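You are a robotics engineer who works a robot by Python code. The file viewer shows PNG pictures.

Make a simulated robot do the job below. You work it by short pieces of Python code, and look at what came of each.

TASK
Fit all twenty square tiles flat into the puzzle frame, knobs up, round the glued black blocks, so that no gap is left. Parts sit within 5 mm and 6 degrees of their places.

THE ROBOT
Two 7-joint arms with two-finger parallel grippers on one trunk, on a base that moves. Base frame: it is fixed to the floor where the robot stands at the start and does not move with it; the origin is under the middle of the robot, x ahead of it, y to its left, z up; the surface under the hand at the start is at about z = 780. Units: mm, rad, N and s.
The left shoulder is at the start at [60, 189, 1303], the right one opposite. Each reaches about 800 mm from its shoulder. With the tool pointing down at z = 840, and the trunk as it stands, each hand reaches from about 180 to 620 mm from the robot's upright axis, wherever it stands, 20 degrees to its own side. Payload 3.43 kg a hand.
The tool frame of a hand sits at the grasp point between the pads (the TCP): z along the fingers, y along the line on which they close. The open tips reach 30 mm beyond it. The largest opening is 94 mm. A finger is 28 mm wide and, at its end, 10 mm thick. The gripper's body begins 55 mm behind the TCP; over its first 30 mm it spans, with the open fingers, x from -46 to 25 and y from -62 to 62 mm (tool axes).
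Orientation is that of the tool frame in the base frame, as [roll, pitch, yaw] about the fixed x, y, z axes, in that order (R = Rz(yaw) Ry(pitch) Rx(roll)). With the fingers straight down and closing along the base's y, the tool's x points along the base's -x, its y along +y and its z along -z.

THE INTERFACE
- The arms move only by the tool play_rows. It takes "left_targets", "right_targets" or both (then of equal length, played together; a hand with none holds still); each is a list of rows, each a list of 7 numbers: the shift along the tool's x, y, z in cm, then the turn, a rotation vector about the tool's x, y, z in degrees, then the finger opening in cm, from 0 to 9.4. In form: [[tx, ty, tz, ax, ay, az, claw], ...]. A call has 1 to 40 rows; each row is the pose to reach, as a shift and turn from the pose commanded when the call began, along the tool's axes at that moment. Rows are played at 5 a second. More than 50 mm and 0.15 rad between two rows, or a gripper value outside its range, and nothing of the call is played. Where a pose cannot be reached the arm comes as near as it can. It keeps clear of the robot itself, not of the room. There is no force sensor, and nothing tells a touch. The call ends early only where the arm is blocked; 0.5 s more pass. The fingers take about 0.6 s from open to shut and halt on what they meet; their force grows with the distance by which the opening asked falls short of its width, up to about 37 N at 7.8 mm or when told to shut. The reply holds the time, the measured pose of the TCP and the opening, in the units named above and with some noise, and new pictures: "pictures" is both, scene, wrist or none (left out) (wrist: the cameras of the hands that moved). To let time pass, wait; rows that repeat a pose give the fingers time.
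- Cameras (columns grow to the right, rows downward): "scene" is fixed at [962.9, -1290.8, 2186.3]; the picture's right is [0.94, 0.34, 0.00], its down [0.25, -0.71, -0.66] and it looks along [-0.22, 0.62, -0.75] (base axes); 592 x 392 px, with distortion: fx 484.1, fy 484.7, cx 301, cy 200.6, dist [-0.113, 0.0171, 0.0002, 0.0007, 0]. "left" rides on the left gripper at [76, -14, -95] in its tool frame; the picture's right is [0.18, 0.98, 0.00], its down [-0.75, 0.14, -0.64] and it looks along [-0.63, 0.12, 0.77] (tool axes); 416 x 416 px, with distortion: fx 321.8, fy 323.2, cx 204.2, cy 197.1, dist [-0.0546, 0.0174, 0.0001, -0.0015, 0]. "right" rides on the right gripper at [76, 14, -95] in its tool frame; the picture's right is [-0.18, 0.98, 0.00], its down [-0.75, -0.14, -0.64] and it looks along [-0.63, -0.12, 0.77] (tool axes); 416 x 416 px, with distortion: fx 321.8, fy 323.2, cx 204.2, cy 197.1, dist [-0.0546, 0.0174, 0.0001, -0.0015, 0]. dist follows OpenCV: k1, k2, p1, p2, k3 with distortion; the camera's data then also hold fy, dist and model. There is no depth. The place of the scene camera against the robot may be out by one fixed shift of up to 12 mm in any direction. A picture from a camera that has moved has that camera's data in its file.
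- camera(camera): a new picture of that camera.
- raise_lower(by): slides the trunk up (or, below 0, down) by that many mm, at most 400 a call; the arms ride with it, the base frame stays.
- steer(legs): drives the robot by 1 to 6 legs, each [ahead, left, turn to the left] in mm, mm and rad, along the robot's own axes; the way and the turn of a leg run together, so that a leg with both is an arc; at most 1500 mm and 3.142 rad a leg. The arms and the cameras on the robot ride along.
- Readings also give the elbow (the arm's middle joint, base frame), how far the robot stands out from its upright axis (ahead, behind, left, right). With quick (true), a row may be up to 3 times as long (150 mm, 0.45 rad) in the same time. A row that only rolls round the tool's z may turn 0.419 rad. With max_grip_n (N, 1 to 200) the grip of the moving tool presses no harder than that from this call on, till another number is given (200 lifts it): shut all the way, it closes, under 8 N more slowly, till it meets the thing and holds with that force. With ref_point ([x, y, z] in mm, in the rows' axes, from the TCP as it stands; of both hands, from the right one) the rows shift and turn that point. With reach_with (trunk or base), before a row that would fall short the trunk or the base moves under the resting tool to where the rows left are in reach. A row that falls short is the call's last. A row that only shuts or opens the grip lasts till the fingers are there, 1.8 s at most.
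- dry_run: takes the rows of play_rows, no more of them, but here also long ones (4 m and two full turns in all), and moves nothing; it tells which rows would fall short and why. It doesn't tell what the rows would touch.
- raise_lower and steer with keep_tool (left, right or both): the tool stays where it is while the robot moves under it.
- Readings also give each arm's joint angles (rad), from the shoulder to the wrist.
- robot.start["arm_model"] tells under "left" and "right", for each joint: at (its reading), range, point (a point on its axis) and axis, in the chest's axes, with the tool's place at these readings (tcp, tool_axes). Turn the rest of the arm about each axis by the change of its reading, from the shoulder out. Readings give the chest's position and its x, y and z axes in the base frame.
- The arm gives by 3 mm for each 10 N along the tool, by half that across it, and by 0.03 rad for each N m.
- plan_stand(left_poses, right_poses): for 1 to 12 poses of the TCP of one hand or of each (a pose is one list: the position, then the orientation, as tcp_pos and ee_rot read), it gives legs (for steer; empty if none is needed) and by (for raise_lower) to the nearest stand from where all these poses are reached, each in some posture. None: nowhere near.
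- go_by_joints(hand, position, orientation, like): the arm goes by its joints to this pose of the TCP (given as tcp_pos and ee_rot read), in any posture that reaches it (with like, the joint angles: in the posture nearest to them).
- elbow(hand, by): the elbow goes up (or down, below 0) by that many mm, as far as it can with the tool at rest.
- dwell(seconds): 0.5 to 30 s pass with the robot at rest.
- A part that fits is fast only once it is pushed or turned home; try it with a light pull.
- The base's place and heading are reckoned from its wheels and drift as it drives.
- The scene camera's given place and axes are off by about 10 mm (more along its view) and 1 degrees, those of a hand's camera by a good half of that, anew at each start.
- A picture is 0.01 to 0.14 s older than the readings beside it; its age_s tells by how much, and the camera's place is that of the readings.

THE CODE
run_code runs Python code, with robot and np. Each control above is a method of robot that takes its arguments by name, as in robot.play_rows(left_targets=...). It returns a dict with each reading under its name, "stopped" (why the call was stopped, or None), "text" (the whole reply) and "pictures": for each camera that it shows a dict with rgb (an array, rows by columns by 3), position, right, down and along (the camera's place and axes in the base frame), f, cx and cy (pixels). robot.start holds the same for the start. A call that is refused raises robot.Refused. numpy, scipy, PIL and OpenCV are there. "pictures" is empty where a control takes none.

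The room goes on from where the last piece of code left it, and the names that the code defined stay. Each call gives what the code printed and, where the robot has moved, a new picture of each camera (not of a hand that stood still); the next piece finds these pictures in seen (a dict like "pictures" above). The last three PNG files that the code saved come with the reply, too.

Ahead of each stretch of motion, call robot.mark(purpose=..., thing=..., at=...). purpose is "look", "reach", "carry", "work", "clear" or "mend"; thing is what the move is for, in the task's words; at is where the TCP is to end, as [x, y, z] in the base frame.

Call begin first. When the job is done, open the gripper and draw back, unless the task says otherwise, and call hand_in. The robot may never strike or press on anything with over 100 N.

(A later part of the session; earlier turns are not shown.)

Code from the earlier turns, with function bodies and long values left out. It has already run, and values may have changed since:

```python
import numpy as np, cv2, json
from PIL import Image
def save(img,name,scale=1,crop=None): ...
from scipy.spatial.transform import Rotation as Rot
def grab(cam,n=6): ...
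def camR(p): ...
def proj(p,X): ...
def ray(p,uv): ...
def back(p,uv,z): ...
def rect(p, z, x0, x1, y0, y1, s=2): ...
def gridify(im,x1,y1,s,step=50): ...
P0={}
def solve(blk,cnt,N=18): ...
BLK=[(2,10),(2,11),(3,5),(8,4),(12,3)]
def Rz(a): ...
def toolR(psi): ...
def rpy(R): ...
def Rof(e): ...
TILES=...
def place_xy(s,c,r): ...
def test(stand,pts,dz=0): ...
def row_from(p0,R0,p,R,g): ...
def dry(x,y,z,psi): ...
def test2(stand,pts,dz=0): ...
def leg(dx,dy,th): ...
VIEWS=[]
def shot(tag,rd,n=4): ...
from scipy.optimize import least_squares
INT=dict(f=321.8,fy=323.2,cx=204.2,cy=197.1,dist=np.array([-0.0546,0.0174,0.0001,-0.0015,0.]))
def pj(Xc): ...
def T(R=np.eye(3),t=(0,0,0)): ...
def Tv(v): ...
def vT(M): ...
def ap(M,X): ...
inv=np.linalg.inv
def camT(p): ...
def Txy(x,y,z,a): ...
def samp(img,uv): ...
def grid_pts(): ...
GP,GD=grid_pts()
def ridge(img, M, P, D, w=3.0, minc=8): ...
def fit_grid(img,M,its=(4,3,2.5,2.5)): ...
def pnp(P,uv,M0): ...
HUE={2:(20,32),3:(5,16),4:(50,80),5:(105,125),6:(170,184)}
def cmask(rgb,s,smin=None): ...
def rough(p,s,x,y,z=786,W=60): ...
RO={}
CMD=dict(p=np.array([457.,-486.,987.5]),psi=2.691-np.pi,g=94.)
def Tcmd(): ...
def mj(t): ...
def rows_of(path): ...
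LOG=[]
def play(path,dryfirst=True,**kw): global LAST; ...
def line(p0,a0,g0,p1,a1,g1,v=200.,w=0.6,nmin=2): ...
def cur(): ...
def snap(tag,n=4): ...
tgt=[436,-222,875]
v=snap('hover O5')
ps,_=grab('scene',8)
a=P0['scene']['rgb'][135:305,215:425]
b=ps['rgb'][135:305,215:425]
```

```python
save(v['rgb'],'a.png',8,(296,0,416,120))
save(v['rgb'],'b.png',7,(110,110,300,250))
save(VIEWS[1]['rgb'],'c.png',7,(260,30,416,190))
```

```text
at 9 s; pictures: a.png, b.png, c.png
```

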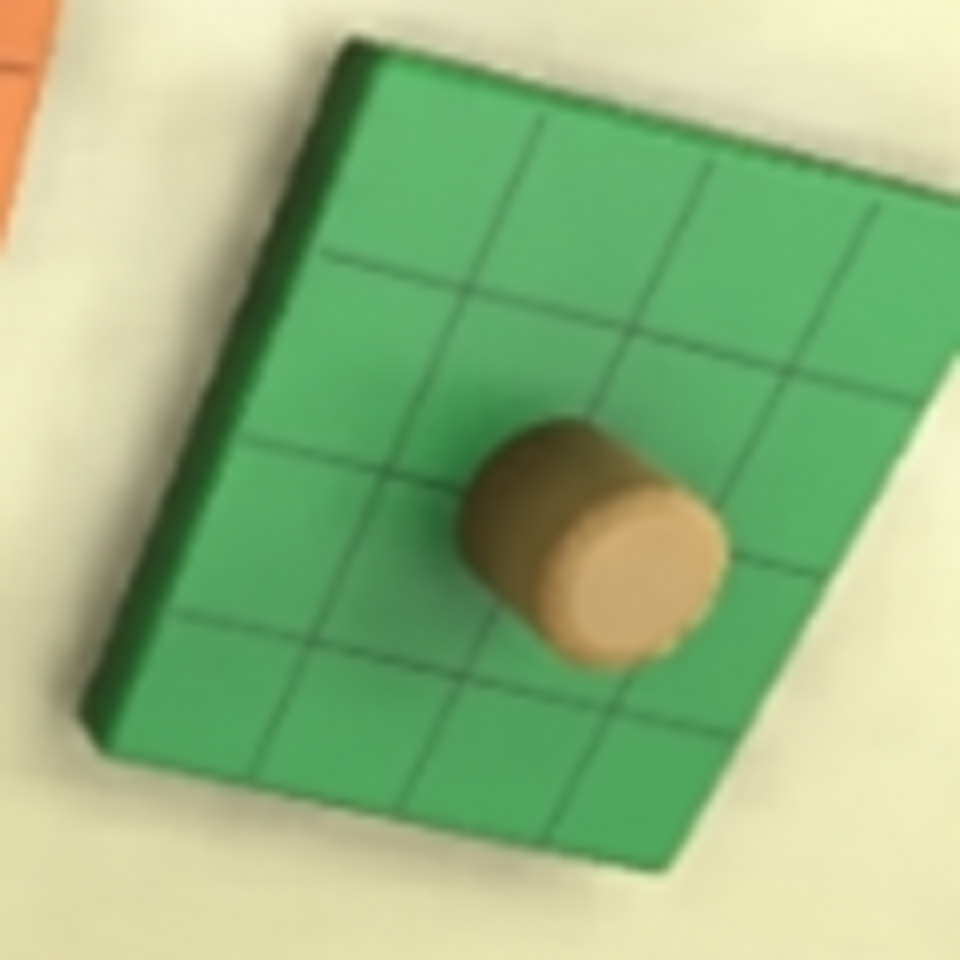

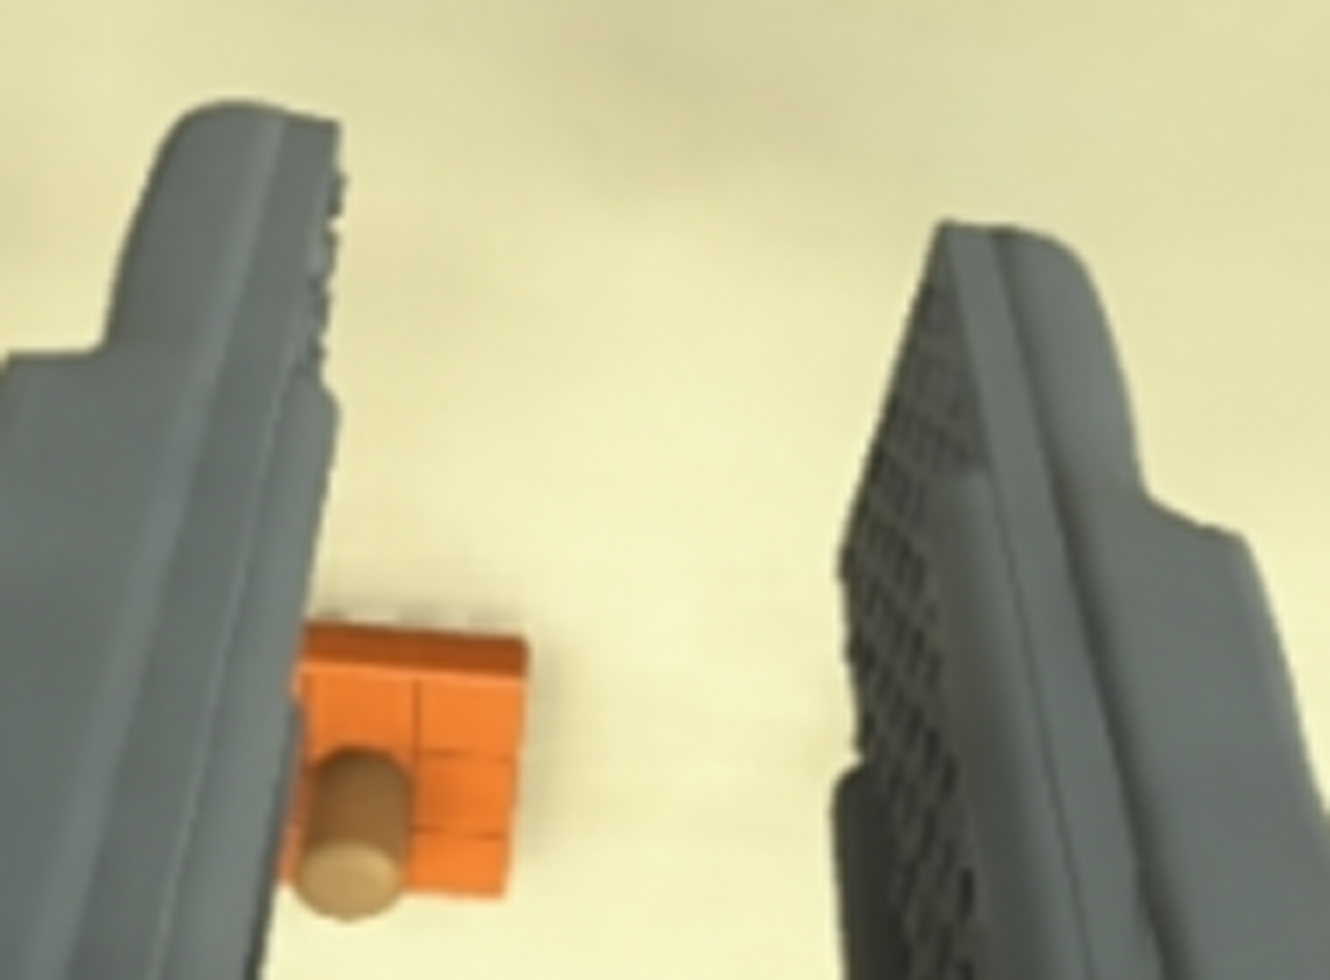

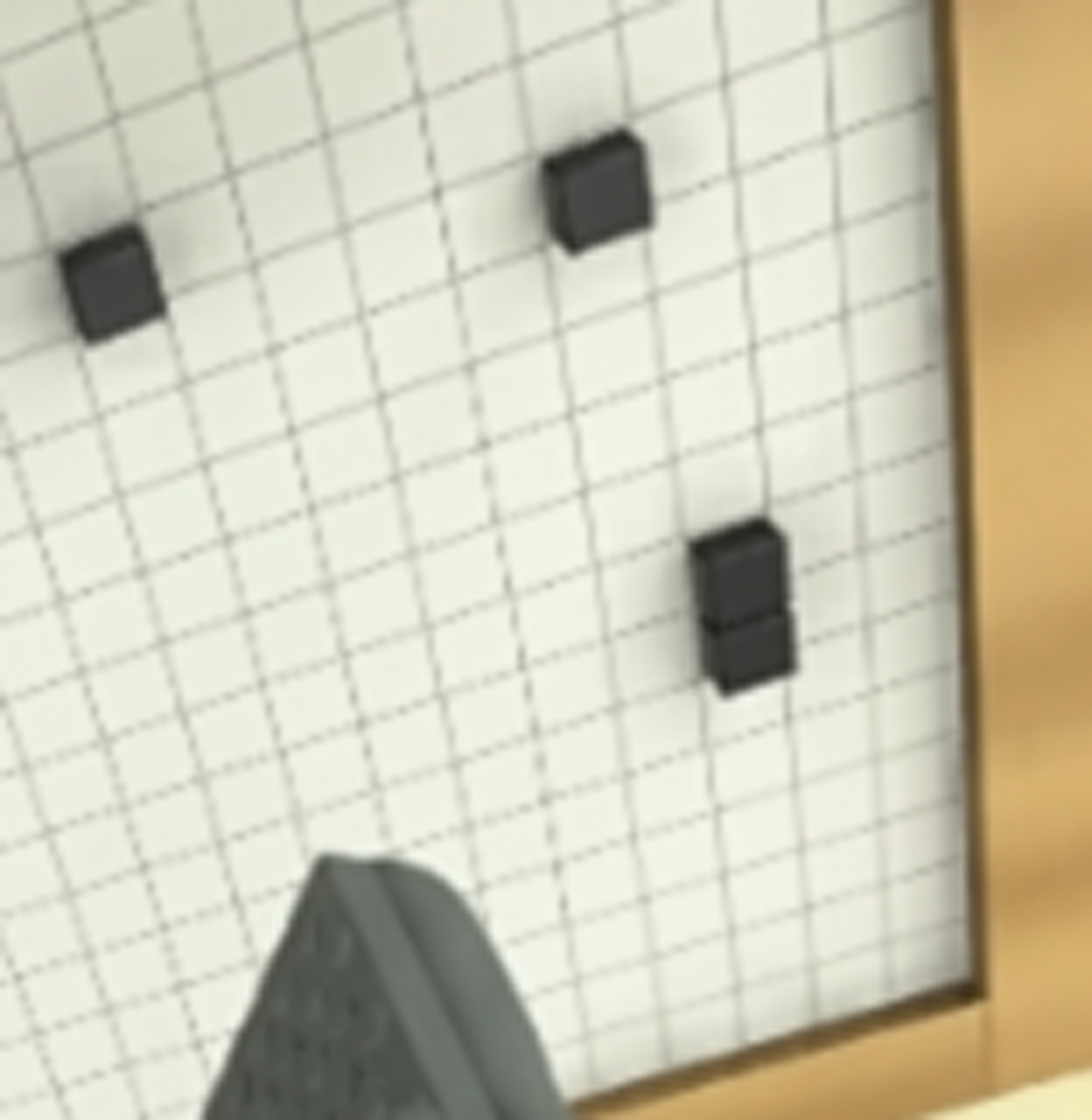

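```python
GEO=dict(g=1.0,th=6.0,kr=6.0,kh=20.0,rim=6.0,ro=0.5,rw=22.,bh=6.,bg=1.0)
Kmat=np.array([[INT['f'],0,INT['cx']],[0,INT['fy'],INT['cy']],[0,0,1]])
def rays(uv):
    sh=uv.shape[:-1]; n=cv2.undistortPointsIter(np.asarray(uv,float).reshape(-1,1,2),Kmat,INT['dist'],None,None,(3,20,1e-8)).reshape(-1,2)
    return np.c_[n,np.ones(len(n))].reshape(*sh,3)
def hit_box(d,M,lo,hi):
    Mi=inv(M); o=Mi[:3,3]; dd=d@Mi[:3,:3].T; dd=np.where(abs(dd)<1e-9,1e-9,dd)
    t1=(np.array(lo)-o)/dd; t2=(np.array(hi)-o)/dd; tn=np.minimum(t1,t2); tf=np.maximum(t1,t2).min(-1); ax=tn.argmax(-1); tn=tn.max(-1)
    return np.where((tn<tf)&(tn>0),tn,np.inf),ax
def hit_cyl(d,M,r,h):
    Mi=inv(M); o=Mi[:3,3]; dd=d@Mi[:3,:3].T
    a=dd[...,0]**2+dd[...,1]**2+1e-12; b=dd[...,0]*o[0]+dd[...,1]*o[1]; c=o[0]**2+o[1]**2-r*r; q=b*b-a*c; s=np.sqrt(np.maximum(q,0))
    z1=(0-o[2])/dd[...,2]; z2=(h-o[2])/dd[...,2]
    tn=np.maximum((-b-s)/a,np.minimum(z1,z2)); tf=np.minimum((-b+s)/a,np.maximum(z1,z2))
    return np.where((q>0)&(tn<tf)&(tn>0),tn,np.inf)
def tile_prims(name,s,M):
    h=6*s-GEO['g']/2
    return [(name,'box',M,(-h,-h,-GEO['th']),(h,h,0)),(name+'k','cyl',M,GEO['kr']+.5,GEO['kh']+.5)]
def frame_prims(M):
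    o=GEO['ro'];w=GEO['rw'];z=GEO['rim'];b=GEO['bg']/2
    P=[('floor','box',M,(-o-w,-216-o-w,-4),(216+o+w,o+w,0))]
    for lo,hi in [((-o-w,-216-o-w),(-o,o+w)),((216+o,-216-o-w),(216+o+w,o+w)),((-o-w,o),(216+o+w,o+w)),((-o-w,-216-o-w),(216+o+w,-216-o))]:
        P.append(('rim','box',M,(*lo,0),(*hi,z)))
    for c,r in BLK: P.append(('blk','box',M,(r*12+b,-c*12-12+b,0),(r*12+12-b,-c*12-b,GEO['bh'])))
    return P
def cast(uv,prims):
    d=rays(uv); best=np.full(d.shape[:-1],np.inf); lab=np.full(d.shape[:-1],'table',object); top=np.ones(d.shape[:-1],bool)
    for pr in prims:
        if pr[1]=='box': t,ax=hit_box(d,pr[2],pr[3],pr[4]); tp=ax==2
        else: t=hit_cyl(d,pr[2],pr[3],pr[4]); tp=np.zeros(t.shape,bool)
        m=t<best; best[m]=t[m]; lab[m]=pr[0]; top[m]=tp[m]
    return lab,top,best
def prof(img,M,P,D,w,N=None):
    Xc=ap(M,P); uv=pj(Xc); t=pj(ap(M,P+D*.3))-uv; t/=np.linalg.norm(t,axis=1)[:,None]; n=np.c_[-t[:,1],t[:,0]]
    if N is not None: n*=np.sign(((pj(ap(M,P+N*.3))-uv)*n).sum(1))[:,None]
    s=np.arange(-w,w+.01,.25)
    pr=np.mean([samp(img,uv[:,None]+n[:,None]*s[None,:,None]+t[:,None]*k) for k in (-1,0,1)],0)
    inside=(uv.min(1)>w+1)&(uv.max(1)<414-w)&(Xc[:,2]>20)&(np.hypot(Xc[:,0],Xc[:,1])<1.1*Xc[:,2])
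    return uv,n,s,pr,inside
def is_col(c,s,loose=False):
    c=np.clip(c,0,255).astype(np.uint8).reshape(1,-1,3)
    hsv=cv2.cvtColor(c,cv2.COLOR_RGB2HSV)[0].astype(int); h=hsv[:,0]; lo,hi=HUE[s]
    return (((h>=lo)&(h<=hi))|((h+180>=lo)&(h+180<=hi)))&(hsv[:,1]>{2:130,3:130,4:75,5:90,6:110}[s])
def is_grey(c): return ((c.max(-1)-c.min(-1))<22)&(c.mean(-1)<150)
def tile_lines(s):
    P=[];D=[]
    for i in range(1,s):
        for j in range(s):
            for f in (.25,.42,.58,.75):
                a=(i-s/2)*12;b=(j+f-s/2)*12
                P+= [[a,b,0],[b,a,0]]; D+=[[0,1,0],[1,0,0]]
    return np.array(P,float),np.array(D,float)
def sq_edges(h,step=2.):
    u=np.linspace(-h+2.5,h-2.5,max(3,int((2*h-5)/step)+1)); P=[];D=[];N=[]
    for k in range(4):
        R=Rz(k*np.pi/2)
        for b in u: P.append(R@[h,b,0]);D.append(R@[0,1,0]);N.append(R@[1,0,0])
    return np.array(P),np.array(D),np.array(N)
def ridge_loc(pr,s):
    L=pr.mean(-1); a=L[:,:2].mean(1); b=L[:,-2:].mean(1)
    d=a[:,None]+(b-a)[:,None]*np.linspace(0,1,len(s))[None]-L
    d=d*np.where(d.max(1)>-d.min(1),1,-1)[:,None]
    mx=d.max(1); wg=np.clip(d-0.3*mx[:,None],0,None); off=(wg*s).sum(1)/(wg.sum(1)+1e-9)
    sd=np.sqrt((wg*(s-off[:,None])**2).sum(1)/(wg.sum(1)+1e-9))
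    return off,(mx>5)&(sd<.8)&(abs(a-b)<14)
def step_loc(pr,s,cmin=25):
    a=pr[:,:2].mean(1); b=pr[:,-2:].mean(1); dv=b-a; c=np.linalg.norm(dv,axis=1)
    al=((pr-a[:,None])*dv[:,None]).sum(-1)/(c[:,None]**2+1e-9)
    g=np.diff(al,axis=1); sm=(s[1:]+s[:-1])/2; mx=g.max(1); wg=np.clip(g-.3*mx[:,None],0,None)
    off=(wg*sm).sum(1)/(wg.sum(1)+1e-9); sd=np.sqrt((wg*(sm-off[:,None])**2).sum(1)/(wg.sum(1)+1e-9))
    return off,(c>cmin)&(sd<.85)&(al.min(1)>-.35)&(al.max(1)<1.35),a,b
def tile_meas(img,name,s,M,prims,w=2.5):
    out={}
    P,D=tile_lines(s); uv,n,ss,pr,ok=prof(img,M,P,D,min(w,4))
    off,g=ridge_loc(pr,ss); ok&=g&is_col(pr[:,0],s)&is_col(pr[:,-1],s)
    for k in (-1,1):
        lab,top,_=cast(uv+n*k*2.5,prims); ok&=(lab==name)&top
    out['line']=(P[ok],uv[ok]+n[ok]*off[ok,None],n[ok],np.zeros((ok.sum(),3)))
    h=6*s-GEO['g']/2; P,D,N=sq_edges(h); cam=inv(M)[:3,3]; face=((cam-P)*N).sum(1)>0
    Pb=P-[0,0,GEO['th']]
    sidew=np.linalg.norm(pj(ap(M,Pb))-pj(ap(M,P)),axis=1)
    for typ,Q,sel in (('far',P,~face),('near',P,face),('bot',Pb,face)):
        uv,n,ss,pr,ok=prof(img,M,Q,D,w,N); off,g,a,b=step_loc(pr,ss); ok&=sel&g&is_col(a,s)&~is_grey(b)
        li,ti,_=cast(uv-n*2.2,prims); lo,to,_=cast(uv+n*2.2,prims); l1,t1,_=cast(uv+n*.7,prims)
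        if typ=='far': ok&=(li==name)&ti&(lo==l1)&(to==t1)&(lo!=name)&~is_col(b,s)&np.array([not x.endswith('k') for x in lo])
        if typ=='near': ok&=(li==name)&ti&(lo==name)&~to&(b.sum(1)<a.sum(1))&is_col(b,s)
        if typ=='bot': ok&=(li==name)&~ti&(lo==l1)&(to==t1)&(lo!=name)&~is_col(b,s)&np.array([not x.endswith('k') for x in lo])
        out[typ]=(Q[ok],uv[ok]+n[ok]*off[ok,None],n[ok],N[ok])
    return out
def resid(M,ms): return ((pj(ap(M,ms[0]))-ms[1])*ms[2]).sum(1)
def draw(v,items,name,sc=3,crop=None):
    im=cv2.resize(v['rgb'],None,fx=sc,fy=sc,interpolation=cv2.INTER_CUBIC)
    for uv,col in items:
        for p in np.reshape(uv,(-1,2)):
            if np.all(np.abs(p)<2000): cv2.circle(im,(int(round(((p[0]+.5)*sc-.5)*4)),int(round(((p[1]+.5)*sc-.5)*4))),4,col,-1,cv2.LINE_AA,2)
    if crop: im=im[crop[1]*sc:crop[3]*sc,crop[0]*sc:crop[2]*sc]
    Image.fromarray(im).save(name)
# green tile G6: manual start from grid crossings
uvs=np.array([[467,288],[633,330],[792,372],[388,470],[312,640],[465,676],[612,711]])/8+[296,0]-.44
Pg=np.array([[-12,-12,0],[-12,0,0],[-12,12,0],[0,-12,0],[12,-12,0],[12,0,0],[12,12,0]],float)
M,res=pnp(Pg,uvs,inv(camT(v))@Txy(378,-147,787,np.radians(11))); print(np.round(res,2))
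for it in range(3):
    ms=tile_meas(v['rgbf'],'t',4,M,tile_prims('t',4,M))
    s_=least_squares(lambda x:resid(M@Tv(x),ms['line']),np.zeros(6),loss='soft_l1',f_scale=.2,x_scale=[1,1,1,.01,.01,.01]); M=M@Tv(s_.x)
W=camT(v)@M; print(W[:3,3],np.degrees(rpy(W[:3,:3])),np.std(s_.fun))
ms=tile_meas(v['rgbf'],'t',4,M,tile_prims('t',4,M),3)
for k,m in ms.items():
    r_=resid(M,m)
    for nn in np.unique(np.round(m[3]),axis=0):
        q=(np.round(m[3])==nn).all(1); print(k,nn,q.sum(),np.round(r_[q].mean(),2),np.round(r_[q].std(),2))
an=np.linspace(0,2*np.pi,40); circ=np.c_[np.cos(an),np.sin(an),0*an]
P,D,N=sq_edges(23.5)
draw(v,[(pj(ap(M,P)),(255,0,0)),(pj(ap(M,P-[0,0,6])),(0,0,255)),(ms['line'][1],(255,255,0)),(pj(ap(M,circ*6)),(255,0,255)),(pj(ap(M,circ*6+[0,0,20])),(255,0,255))],'a.png',8,(296,0,416,120))
MG6=M
```

```text
[ 0.21 -0.03 -0.11  0.02 -0.04 -0.01 -0.09  0.08 -0.04 -0.02 -0.1  -0.04
  0.17  0.01]
[ 381.27964962 -146.24927592  787.32053454] [-0.33476599  0.22929567 10.55312282] 0.06116163023114827
line [0. 0. 0.] 75 0.0 0.06
far [0. 1. 0.] 16 1.03 0.05
far [1. 0. 0.] 22 0.49 0.11
near [-0. -1.  0.] 21 0.06 0.12
bot [-0. -1.  0.] 22 -1.07 0.07
at 9 s; pictures: a.png
```

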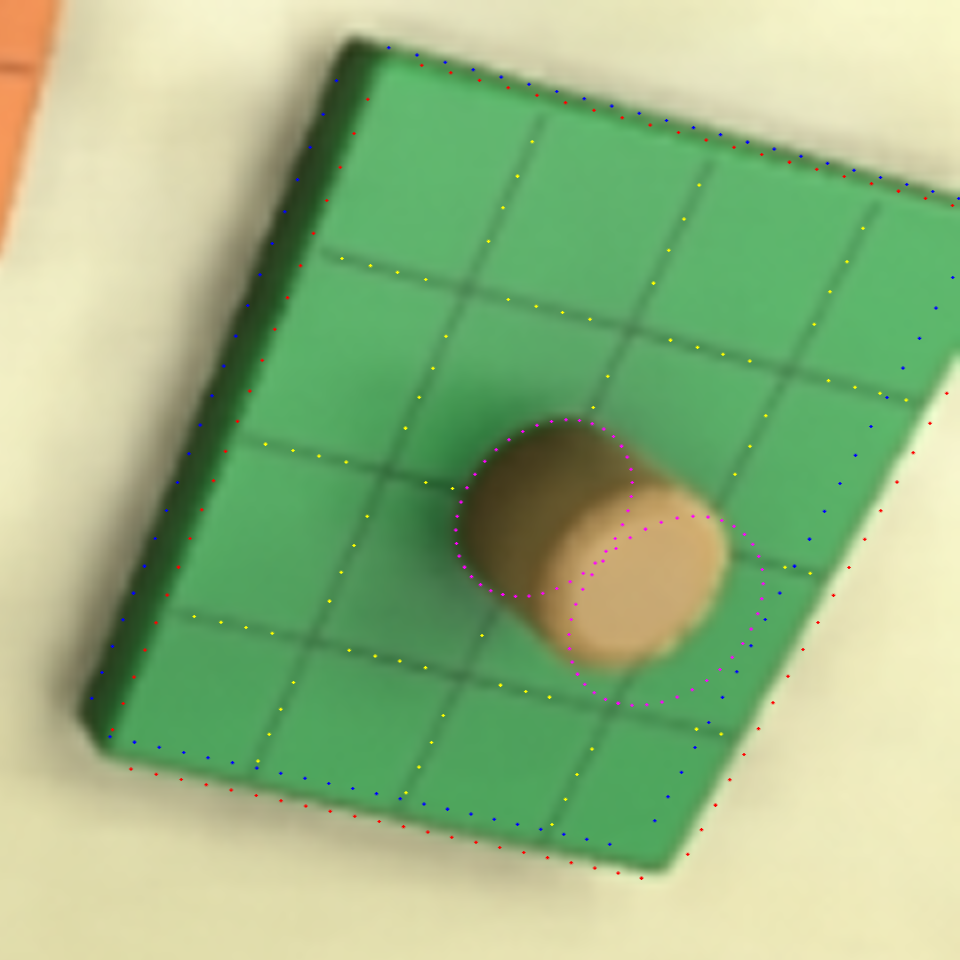

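```python
a=cv2.resize(VIEWS[1]['rgb'][105:205,60:110],None,fx=10,fy=10,interpolation=cv2.INTER_CUBIC)
b=cv2.resize(VIEWS[1]['rgb'][140:240,275:335],None,fx=10,fy=10,interpolation=cv2.INTER_CUBIC)
Image.fromarray(np.concatenate([a,b],1)).save('a.png')
# nominal hand-eye
Rn=np.array([[0.1834,0.9830,0],[-0.7543,0.1409,-0.6412],[-0.6303,0.1175,0.7673]]);U_,_,V_=np.linalg.svd(Rn);Rn=U_@V_
X0=T(Rn.T,[76,-14,-95]); print(vT(X0))
obs=[(93.8,-1,1,(89.0,116.5)),(93.8,1,1,(306.3,151.8)),(93.8,1,-1,(286,196.5)),(36,-1,1,(158.2,127.0)),(36,1,1,(244.5,141.1)),(36,1,-1,(229.5,190))]
def f(x):
    X=X0@Tv(x[:6]); r=[pj(ap(inv(X),[sx*x[6],sy*g/2,30]))-np.array(u) for g,sy,sx,u in obs]
    return np.r_[np.ravel(r)/.5,x[:3]/5,x[3:6]/.006]
s_=least_squares(f,np.r_[np.zeros(6),13.]); print(np.round(s_.x,4),np.round(s_.fun,1)); X1=X0@Tv(s_.x[:6]); print(X1[:3,3])
for w in VIEWS[:2]:
    W=T(w['R'],w['tcp'])@X1@w['MF']; print(W[:3,3],np.degrees(rpy(W[:3,:3])))
W=T(v['R'],v['tcp'])@X1@MG6; print(W[:3,3],np.degrees(rpy(W[:3,:3])))
W=v['Tc']@X1@MG6; print(W[:3,3],np.degrees(rpy(W[:3,:3])))
```

```text
[ 76.         -14.         -95.          -0.57915728  -0.48120104
   1.32610332]
[ 2.92350e+00 -4.57490e+00  1.63790e+00 -3.00000e-04  9.00000e-04
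  4.90000e-03  1.33385e+01] [-0.8 -0.4  0.7 -0.4  0.5  1.8  2.4  0.8 -2.2 -0.1 -0.6 -1.7  0.6 -0.9
  0.3 -0.1  0.1  0.8]
[ 78.95487511 -11.57785179 -90.80938976]
[ 422.63038675 -329.26539656  784.61562439] [-0.12340639  0.2690367   7.30423933]
[ 423.73624577 -331.23931574  784.363501  ] [-0.07740663  0.25468894  7.29244612]
[ 379.07203877 -142.17813477  783.14721382] [ 0.01743919  0.22471373 10.3105074 ]
[ 379.64029263 -145.31362658  784.83685789] [-0.01723929  0.28157567 10.27559099]
at 9 s; pictures: a.png
```

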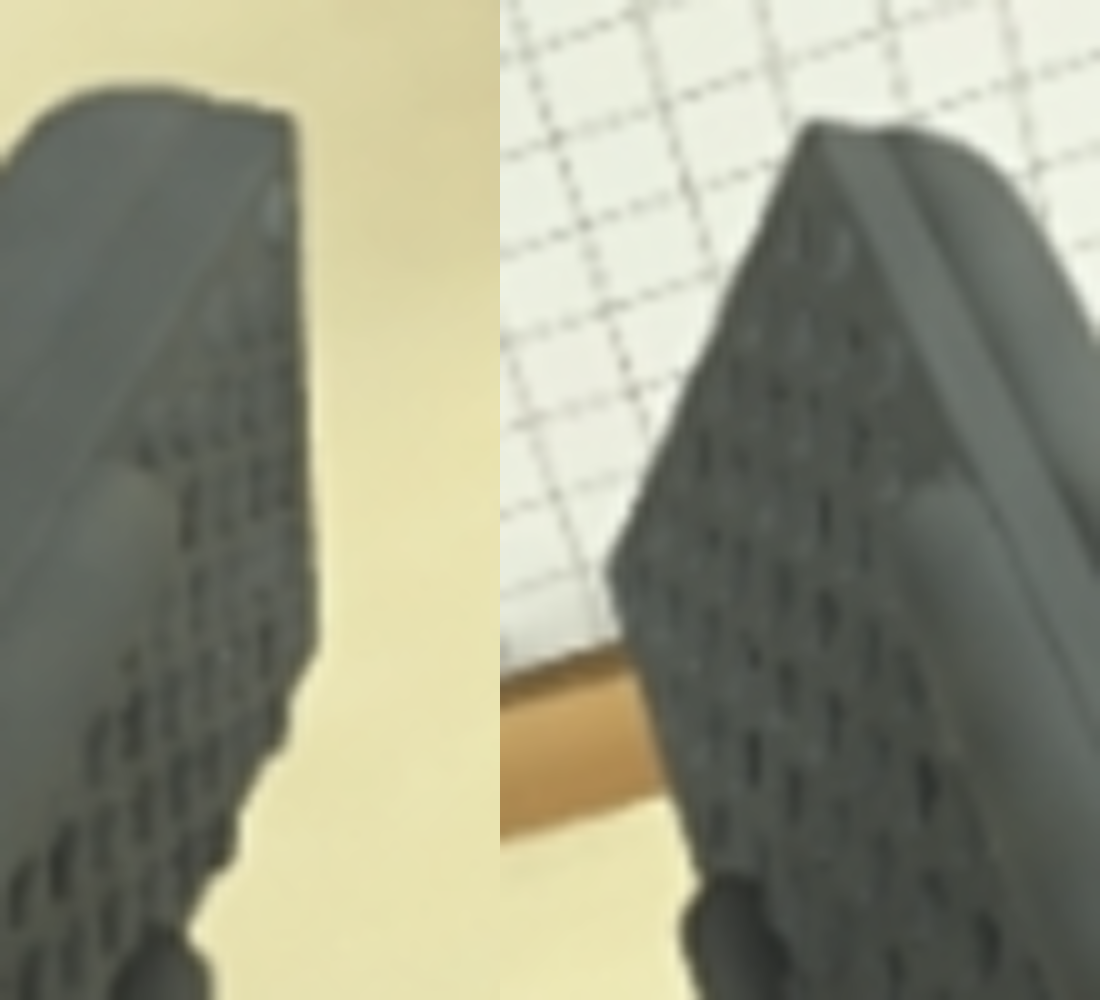

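```python
obs=[(93.8,-1,1,(89.1,116.1)),(93.8,1,1,(305.6,151.6)),(93.8,1,-1,(285.3,196.8)),(93.8,-1,-1,(91.4,169)),(36,-1,1,(158.2,127.0)),(36,1,1,(244.3,141.1)),(36,1,-1,(229.3,190.5))]
def f(x):
    X=X0@Tv(x[:6]); r=[pj(ap(inv(X),[sx*x[6],sy*(g/2+x[7]),30]))-np.array(u) for g,sy,sx,u in obs]
    lv=[(toolR(0)@X[:3,:3]@M_[:3,:3])[:2,2]/.002 for M_ in (VIEWS[0]['MF'],VIEWS[1]['MF'],MG6)]
    return np.r_[np.ravel(r)/.5,x[:3]/5,x[3:6]/.008,np.ravel(lv)]
s_=least_squares(f,np.r_[np.zeros(6),13.,0]); print(np.round(s_.x,4),np.round(s_.fun,1)); X1=X0@Tv(s_.x[:6]); print(X1[:3,3]); XE=X1.copy()
W=VIEWS[1]['Tc']@X1@VIEWS[1]['MF']; print(W[:3,3],np.degrees(rpy(W[:3,:3]))); WF=Txy(*W[:3,3],rpy(W[:3,:3])[2])
W=v['Tc']@X1@MG6; print(W[:3,3],np.degrees(rpy(W[:3,:3]))); ZT=W[2,3]
GEO.update(th=8.,kh=14.,rho=1.1)
def bias_shift(M,ms,typ):
    # rounded edges: shift the model points to the silhouette
    P,m,n,N=ms
    if typ=='line' or len(P)==0: return ms
    cam=inv(M)[:3,3]; d=P-cam; th=np.arctan2((d*N).sum(1),-d[:,2]); rho=GEO['rho']
    if typ=='far': k=-rho+rho*(1-np.sin(th))/np.cos(th)
    elif typ=='bot': k=-rho+rho*(1-np.sin(-th))/np.cos(th)
    else: k=np.zeros(len(P))+GEO.get('nb',0.)
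    return (P+N*k[:,None],m,n,N)
WT={'line':1.,'far':.6,'near':.4,'bot':.4}
def fit_tile(v,name,s,Wt,Cw,others=[],ws=(6,4,2.5,2.5),sig=(20,20,3,.004,.004,.3),verbose=True):
    # Wt: tile->world guess, Cw: cam->world
    Ci=inv(Cw); x=np.zeros(6); sig=np.array(sig)
    for w in ws:
        M=Ci@Wt@Tv(x); ms=tile_meas(v['rgbf'],name,s,M,tile_prims(name,s,M)+others,w)
        ms={k:bias_shift(M,m,k) for k,m in ms.items()}
        f=lambda x:np.r_[np.concatenate([resid(Ci@Wt@Tv(x),m)*WT[k] for k,m in ms.items()])/.15,x/sig]
        q=least_squares(f,x,loss='soft_l1',f_scale=1.5,x_scale=[1,1,1,.01,.01,.01]); x=q.x
    W=Wt@Tv(x); info={k:(len(m[0]),round(float(np.sqrt(np.mean(resid(Ci@W,m)**2))),2) if len(m[0]) else 0) for k,m in ms.items()}
    if verbose: print(name,np.round(W[:3,3],2),np.round(np.degrees(rpy(W[:3,:3])),2),info)
    return W,ms
def coarse(v,s,Cw,x,y,a,z,rad=14,arange=(-6,-3,0,3,6)):
    # template search on the rectified colour mask; finger and outside pixels count as unknown
    sc=2;Wd=int(6*s*1.5+rad+8); g=(np.arange(2*Wd*sc+1)/sc-Wd); Xg,Yg=np.meshgrid(x+g,y+g,indexing='ij')
    Xc=ap(inv(Cw),np.stack([Xg,Yg,np.full_like(Xg,z)],-1)); uv=pj(Xc).astype(np.float32)
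    im=cv2.remap(v['rgb'],uv[...,0],uv[...,1],cv2.INTER_LINEAR)
    m=cmask(im,s); ins=(uv.min(-1)>0)&(uv.max(-1)<415)&(np.hypot(Xc[...,0],Xc[...,1])<1.1*Xc[...,2])
    val=np.where(m,1.,np.where(im.mean(-1)>150,-1.,0.))*ins; best=None
    for da in arange:
        aa=a+np.radians(da); n=int(6*s*1.5*sc); gg=np.arange(-n,n+1)/sc; A_,B_=np.meshgrid(gg,gg,indexing='ij')
        tp=((abs(A_*np.cos(aa)+B_*np.sin(aa))<6*s-.5)&(abs(-A_*np.sin(aa)+B_*np.cos(aa))<6*s-.5)).astype(np.float32)
        R_=cv2.matchTemplate(val.astype(np.float32),tp,cv2.TM_CCORR); R_=cv2.GaussianBlur(R_,(0,0),2); i,j=np.unravel_index(R_.argmax(),R_.shape)
        if best is None or R_.max()>best[0]: best=(R_.max(),x+g[i+n],y+g[j+n],aa,R_.max()/tp.sum())
    return best[1:]
EST={}
Cw=v['Tc']@XE
for k,(s,x,y,a) in dict(O5=(3,368,-212,15),G6=(4,380,-145,10.5),B5=(5,459,-73,6),O3=(3,536,-213,15)).items():
    c=coarse(v,s,Cw,x,y,np.radians(a),ZT); print(np.round(c,2))
    EST[k],ms=fit_tile(v,k,s,Txy(c[0],c[1],ZT,c[2]),Cw)
```

```text
[ 2.45290e+00 -4.53990e+00 -2.11310e+00 -3.00000e-03  5.60000e-03
  3.10000e-03  1.37517e+01  8.94700e-01] [-0.  -0.2  0.2  0.  -0.4  1.3 -0.2  0.8  0.1  0.1 -0.2  0.1  0.6 -2.2
  0.5 -0.9 -0.4 -0.4  0.7  0.4 -0.7  1.  -0.6  0.6  1.4 -1.3]
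[ 81.20657096 -12.47640456 -93.71025019]
[ 421.79497886 -329.85741454  787.15940055] [-0.0943535  -0.01735659  7.5440384 ]
[ 377.42363249 -145.9466177   788.10757048] [ 0.15266044  0.16117421 10.52804553]
[ 3.665e+02 -2.115e+02  2.600e-01  2.900e-01]
O5 [ 366.66 -210.94  788.48] [-0.06 -0.02 16.05] {'line': (11, 0.09), 'far': (22, 0.09), 'near': (0, 0), 'bot': (0, 0)}
[ 3.775e+02 -1.480e+02  1.800e-01  8.100e-01]
G6 [ 377.41 -146.09  788.31] [-0.18  0.11 10.47] {'line': (79, 0.07), 'far': (38, 0.11), 'near': (22, 0.15), 'bot': (22, 0.3)}
[ 4.56e+02 -7.70e+01  1.00e-01  8.40e-01]
B5 [457.28 -74.2  788.74] [-0.02  0.08  5.58] {'line': (115, 0.1), 'far': (47, 0.2), 'near': (48, 0.49), 'bot': (51, 0.12)}
[ 5.300e+02 -2.165e+02  2.600e-01  6.400e-01]
O3 [ 533.45 -215.5   789.84] [ 0.14 -0.11 15.12] {'line': (10, 0.19), 'far': (21, 0.14), 'near': (11, 0.4), 'bot': (11, 0.24)}
at 9 s; pictures: none, as the robot has not moved
```

```python
def arc(p0,a0,g0,p1,a1,g1,zc0,zc1,ztop=None,v=220.,w=0.65):
    """One flowing move: leaves straight up to zc0, ends straight down from zc1, rounded corners."""
    p0=np.array(p0,float);p1=np.array(p1,float); d=np.linalg.norm((p1-p0)[:2])
    za=max(zc0,p0[2]); zb=max(zc1,p1[2]); lift=min(25,0.15*d) if ztop is None else ztop
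    A=np.r_[p0[:2],za];B=np.r_[p1[:2],zb]
    c1=A+[0,0,lift*1.33] if za>p0[2]+.1 else A+(B-A)*[.33,.33,0.1]
    c2=B+[0,0,lift*1.33] if zb>p1[2]+.1 else B+(A-B)*[.2,.2,0]+[0,0,lift*.8]
    u=np.linspace(0,1,200)[:,None]; bez=(1-u)**3*A+3*(1-u)**2*u*c1+3*(1-u)*u*u*c2+u**3*B
    pts=np.r_[np.linspace(p0,A,30),bez,np.linspace(B,p1,30)]; fr=np.r_[np.zeros(30),mj(u[:,0]),np.ones(30)]
    ds=np.linalg.norm(np.diff(pts,axis=0),axis=1); slow=np.r_[np.full(30,1.6),np.ones(200),np.full(29,1.8)]
    dt=np.maximum(ds*slow/v,np.abs(np.diff(fr))*abs(a1-a0)/w)+1e-9; tt=np.r_[0,np.cumsum(dt)]
    Tt=tt[-1]; ta=min(.5,Tt); n=int(np.ceil((Tt+ta)*5)); t=np.arange(1,n+1)/n*(Tt+ta)
    s=np.where(t<ta,t*t/(2*ta),np.where(t>Tt,Tt-(Tt+ta-t)**2/(2*ta),t-ta/2))
    P=np.c_[[np.interp(s,tt,pts[:,k]) for k in range(3)]].T; F=np.interp(s,tt,fr); P[-1]=p1;F[-1]=1
    return [(P[i],a0+(a1-a0)*F[i],g0+(g1-g0)*F[i]) for i in range(n)]
def yaw(W): return np.arctan2(W[1,0],W[0,0])
W=EST['O5']; tgt=[W[0,3],W[1,3],788.3+30+3]
path=arc(*cur(),tgt,yaw(W),28,0,842,ztop=8)
for p in path: print(np.round(p[0],1),round(p[1],3),round(p[2],1))
robot.mark(purpose="reach",thing="orange tile",at=list(map(float,tgt)))
play(path)
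v=snap('at O5'); save(v['rgb'],'a.png',2.5)
W2,ms=fit_tile(v,'O5',3,W,v['Tc']@XE); print('in tool',(inv(v['Tc'])@W2)[:3,3])
```

```text
[ 429.7 -221.   873.8] 0.194 35.8
[ 411.2 -218.   868.5] 0.211 34.3
[ 381.7 -213.3  855.8] 0.254 30.4
[ 366.7 -210.9  835.7] 0.28 28.0
[ 366.7 -210.9  824.9] 0.28 28.0
[ 366.7 -210.9  821.3] 0.28 28.0
t 10.7 rows 6 cmd [ 366.7 -210.9  821.3] 16.0 err [-0.6  0.4  0.4] [-0.003  0.004 -0.   ] gap 28.3 stopped None
O5 [ 366.86 -208.99  786.93] [-0.15 -0.06 15.95] {'line': (21, 0.1), 'far': (12, 0.14), 'near': (1, 1.04), 'bot': (16, 0.11)}
in tool [-0.73114469  1.82000722 34.3701457 ]
at 11 s; pictures: scene, left, a.png
```

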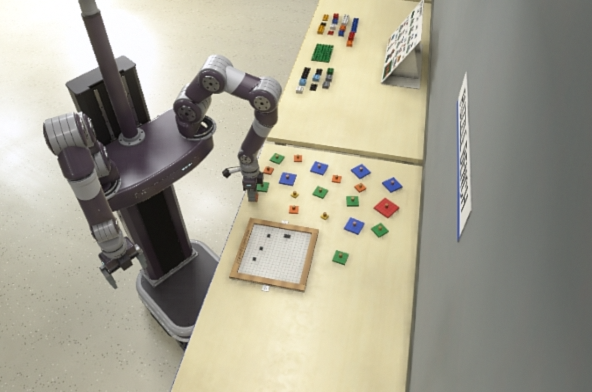

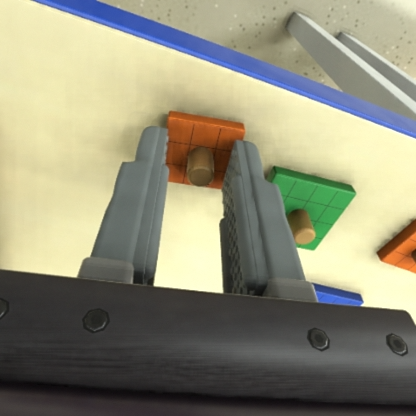

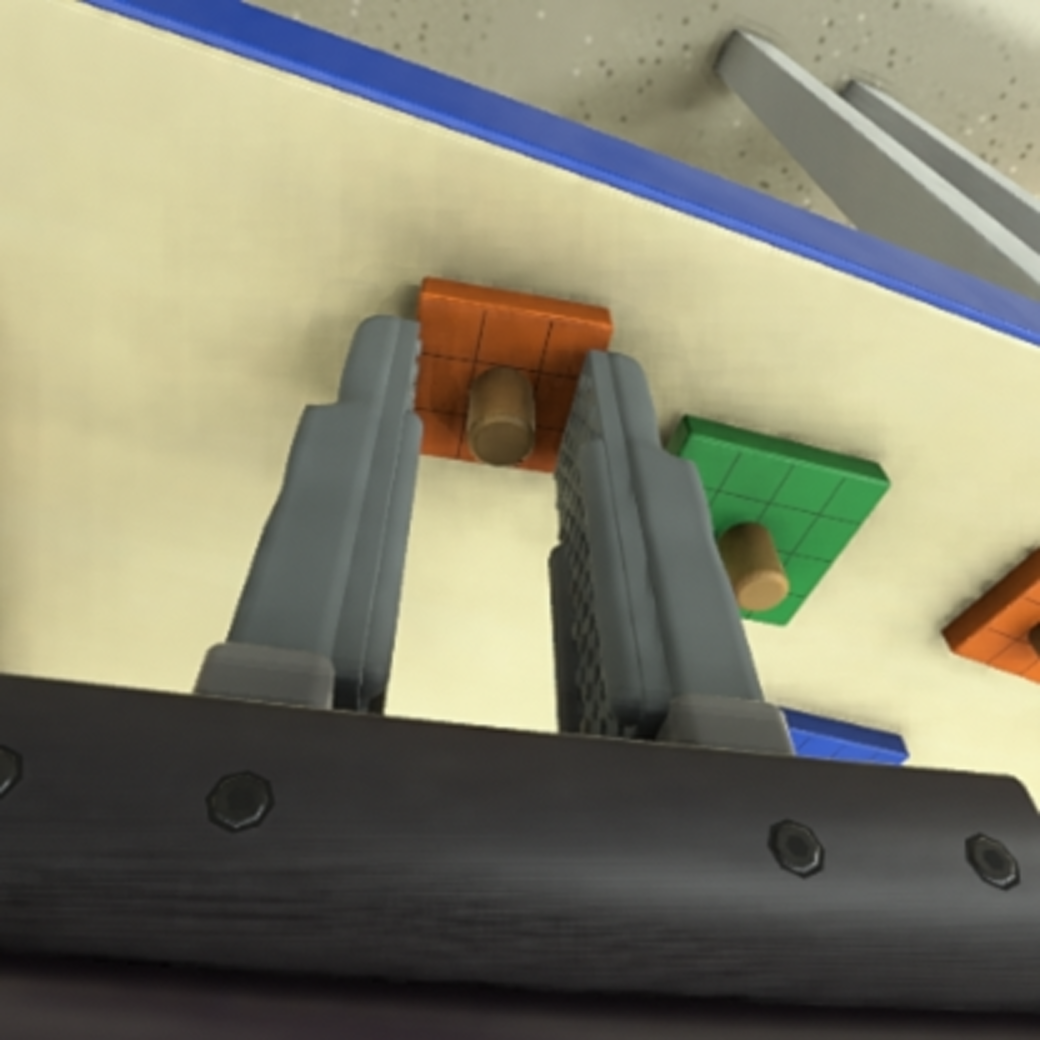

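```python
Cw=v['Tc']@XE
def backW(Cw,uv,z):
    d=rays(np.array(uv,float))@Cw[:3,:3].T; return Cw[:3,3]+d*((z-Cw[2,3])/d[:,2])[:,None]
print('legs',backW(Cw,[[294,12],[286,28],[342,32]],0))
def placeT(s,c,r): return Txy((r+s/2)*12,-(c+s/2)*12,GEO['th'],0)   # tile pose in frame coords
def grip_rows(p,a):
    p0,a0,g0=cur(); p=np.array(p,float)
    return [(p0+(p-p0)*.7,a0+(a-a0)*.7,min(g0,21)),(p,a,14),(p,a,4),(p,a,4)]
pg=[W2[0,3],W2[1,3],W2[2,3]+33]
robot.mark(purpose="reach",thing="orange tile",at=list(map(float,pg)))
play(grip_rows(pg,yaw(W2)))
v=snap('grip O5')
W3,ms=fit_tile(v,'O5',3,W2,v['Tc']@XE,sig=(20,20,3,.01,.01,.3)); print('in tool',(inv(v['Tc'])@W3)[:3,3])
D=WF@placeT(3,0,0); tgt=[D[0,3],D[1,3],843]
robot.mark(purpose="carry",thing="orange tile",at=[float(D[0,3]),float(D[1,3]),828.])
play(arc(*cur(),tgt,yaw(D),4,845,850,ztop=14))
v=snap('hover place O5'); save(v['rgb'],'a.png',2.5)
```

```text
legs [[326.82539048  35.1077875    0.        ]
 [367.27456911  38.84111846   0.        ]
 [306.21682162 177.19025278   0.        ]]
t 11.8 rows 4 cmd [ 366.9 -209.   819.9] 15.9 err [-0.4  1.4  1.2] [-0.002 -0.     0.   ] gap 10.7 stopped None
O5 [ 366.23 -209.36  787.56] [-0.55 -1.91 15.49] {'line': (4, 0.07), 'far': (5, 0.17), 'near': (4, 0.32), 'bot': (16, 0.11)}
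in tool [ 0.70411071 -0.17941204 32.36713651]
t 13.7 rows 8 cmd [ 442.  -345.3  843. ] 7.5 err [-2.2  0.6  0. ] [0.    0.002 0.001] gap 10.7 stopped None
at 14 s; pictures: scene, left, a.png
```

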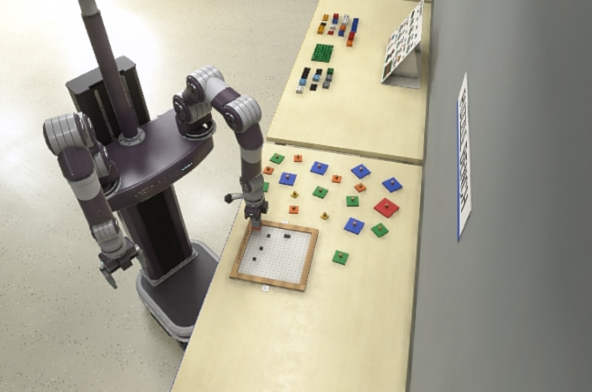

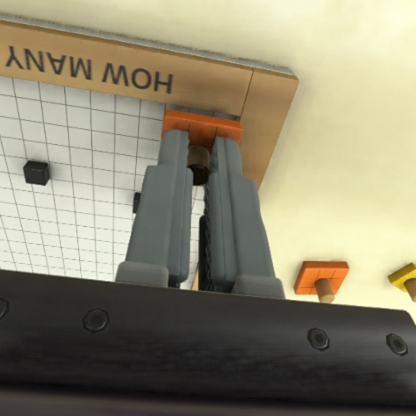

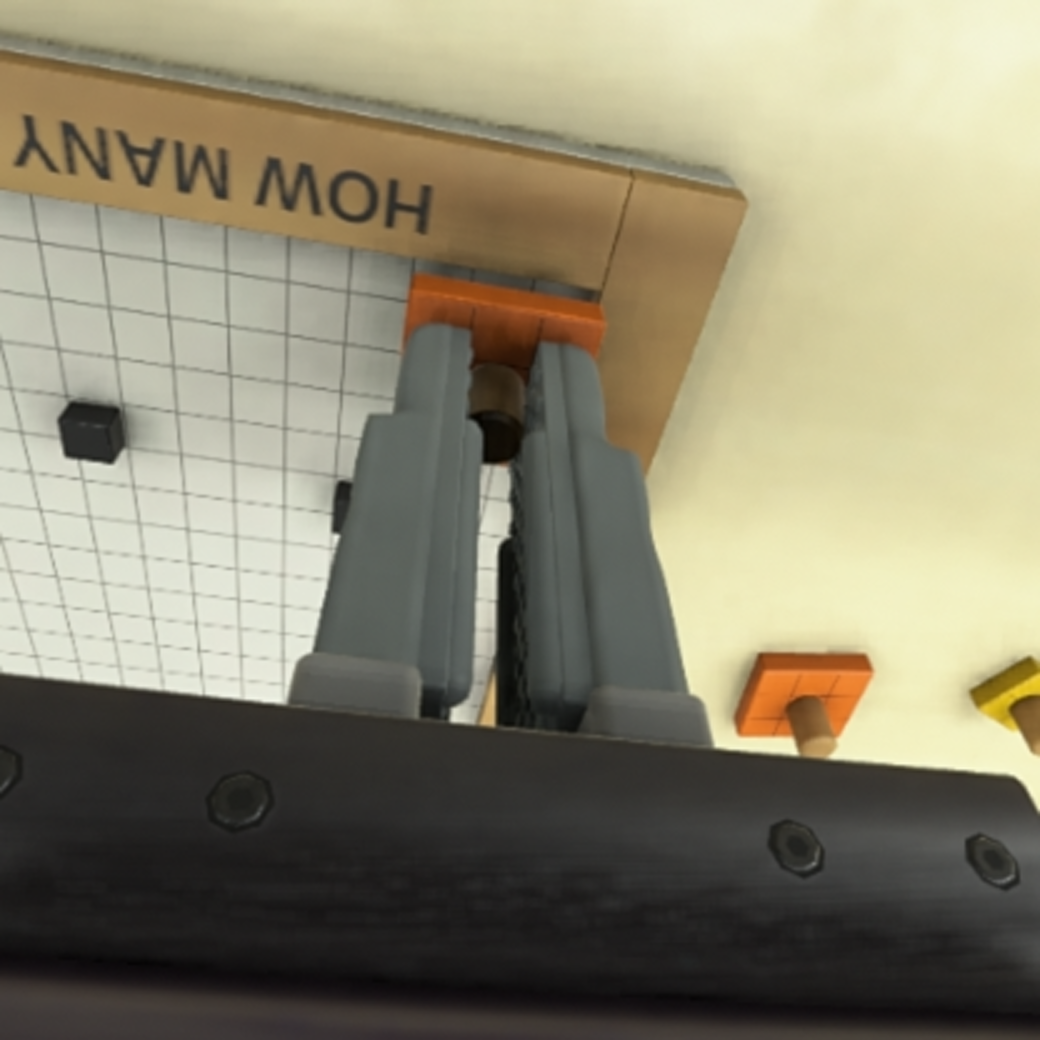

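```python
def finger_prims(g):
    M=inv(XE); P=[]
    for sg in (-1,1):
        for (xa,y0,y1,z0,z1) in ((14.2,0,10.8,8,30.3),(15,-.8,16,-60,17),(17,0,20,-60,-38)):
            ys=sorted([sg*(g/2+y0),sg*(g/2+y1)]); P.append(('fingerk','box',M,(-xa,ys[0],z0),(xa,ys[1],z1)))
    return P
def body_ok(uv): return uv[...,1]<265+uv[...,0]*0.105-3
def label_img(v,prims,name):
    yy,xx=np.mgrid[0:416:1/2,0:416:1/2]; uv=np.stack([xx,yy],-1)-.25; lab,top,_=cast(uv,prims)
    u,iv=np.unique(lab.astype(str),return_inverse=True); iv=iv.reshape(lab.shape)*2+top
    e=(iv!=np.roll(iv,1,0))|(iv!=np.roll(iv,1,1)); im=cv2.resize(v['rgb'],None,fx=2,fy=2,interpolation=cv2.INTER_CUBIC); im[e]=(255,0,255); Image.fromarray(im[:640]).save(name)
def floor_meas(img,M,prims,w):
    uv,n,ss,pr,ok=prof(img,M,GP,GD,w); off,g=ridge_loc(pr,ss)
    L=pr.mean(-1); ok&=g&body_ok(uv)&((pr.max(-1)-pr.min(-1)).max(1)<34)&(L[:,0]>80)&(L[:,0]-L.min(1)>5)
    idx=np.where(ok)[0]
    for k in (-1,1):
        lab,top,_=cast(uv[idx]+n[idx]*k*(w+.5),prims); ok[idx]&=(lab=='floor')&top
    return (GP[ok],uv[ok]+n[ok]*off[ok,None],n[ok],np.zeros((ok.sum(),3)))
def fit_floor(v,M,extra=[],ws=(5,4,2.5,2.5)):
    for w in ws:
        ms=floor_meas(v['rgbf'],M,frame_prims(M)+extra,w)
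        q=least_squares(lambda x:resid(M@Tv(x),ms),np.zeros(6),loss='soft_l1',f_scale=.2,x_scale=[1,1,1,.01,.01,.01]); M=M@Tv(q.x)
    return M,ms
GEO['rim']=8.;GEO['bh']=8.
Cw=v['Tc']@XE; TH=inv(VIEWS[-2]['Tc'])@W3
fp=finger_prims(v['gap']); hp=tile_prims('O5',3,inv(XE)@TH)
MF,ms=fit_floor(v,inv(Cw)@WF,fp+hp); v['MF']=MF
W=Cw@MF; print(len(ms[0]),resid(MF,ms).std(),W[:3,3],np.degrees(rpy(W[:3,:3])))
label_img(v,frame_prims(MF)+fp+hp,'a.png')
save(v['rgb'],'b.png',10,(150,95,260,200))
# rim and block edges
def rim_pts(off,z,lo=6,hi=210):
    u=np.arange(lo,hi,3.); P=[];D=[];N=[]
    for a in u:
        P+=[[-off,-a,z],[216+off,-a,z],[a,off,z],[a,-216-off,z]]; D+=[[0,1,0],[0,1,0],[1,0,0],[1,0,0]]; N+=[[1,0,0],[-1,0,0],[0,-1,0],[0,1,0]]
    return np.array(P,float),np.array(D,float),np.array(N,float)
for w in (VIEWS[0],VIEWS[1],v):
    M=w['MF']; cam=inv(M)[:3,3]; print('cam',cam)
    for z in (0,8):
        P,D,N=rim_pts(.5,z); uv,n,ss,pr,ok=prof(w['rgbf'],M,P,D,2.5,N); off,g,a,b=step_loc(pr,ss)
        face=((cam-P)*N).sum(1)>0; ok&=g&body_ok(uv)&(cast(uv,finger_prims(w['gap']))[0]=='table')
        if z==0: ok&=face
        for nn in np.unique(N,axis=0):
            q=ok&(N==nn).all(1)
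            if q.sum()>4:
                Q=backW(inv(M),uv[q]+n[q]*off[q,None],z); d=P[q]-cam
                print(z,nn,q.sum(),'inward shift',np.round(np.median(((Q-P[q])*nn).sum(1)),2),'tan',np.round(np.median((d*nn).sum(1)/-d[:,2]),2))
```

```text
287 0.11673932085784239 [ 423.95570437 -329.92830139  787.32882067] [-0.10816068 -0.21665873  7.3531794 ]
cam [ -60.00435331 -126.41761049  373.29556189]
0 [-1.  0.  0.] 61 inward shift -0.25 tan -0.74
0 [0. 1. 0.] 55 inward shift 0.41 tan -0.24
8 [-1.  0.  0.] 56 inward shift 1.34 tan -0.76
8 [ 0. -1.  0.] 20 inward shift 0.4 tan -0.35
8 [0. 1. 0.] 66 inward shift 2.14 tan -0.25
8 [1. 0. 0.] 27 inward shift 0.43 tan 0.16
cam [ -60.19671975 -125.66110505  293.86256096]
0 [-1.  0.  0.] 40 inward shift -0.21 tan -0.94
0 [ 0. -1.  0.] 52 inward shift -0.07 tan -0.43
0 [0. 1. 0.] 29 inward shift 0.15 tan -0.31
8 [-1.  0.  0.] 40 inward shift 1.74 tan -0.97
8 [ 0. -1.  0.] 57 inward shift 0.66 tan -0.44
8 [0. 1. 0.] 61 inward shift 0.55 tan -0.32
8 [1. 0. 0.] 34 inward shift 0.29 tan 0.21
cam [-64.67324613 -30.62234462 149.56951354]
0 [ 0. -1.  0.] 10 inward shift -0.25 tan -0.21
8 [ 0. -1.  0.] 6 inward shift -0.03 tan -0.22
8 [1. 0. 0.] 26 inward shift -0.41 tan 0.45
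at 14 s; pictures: a.png, b.png
```

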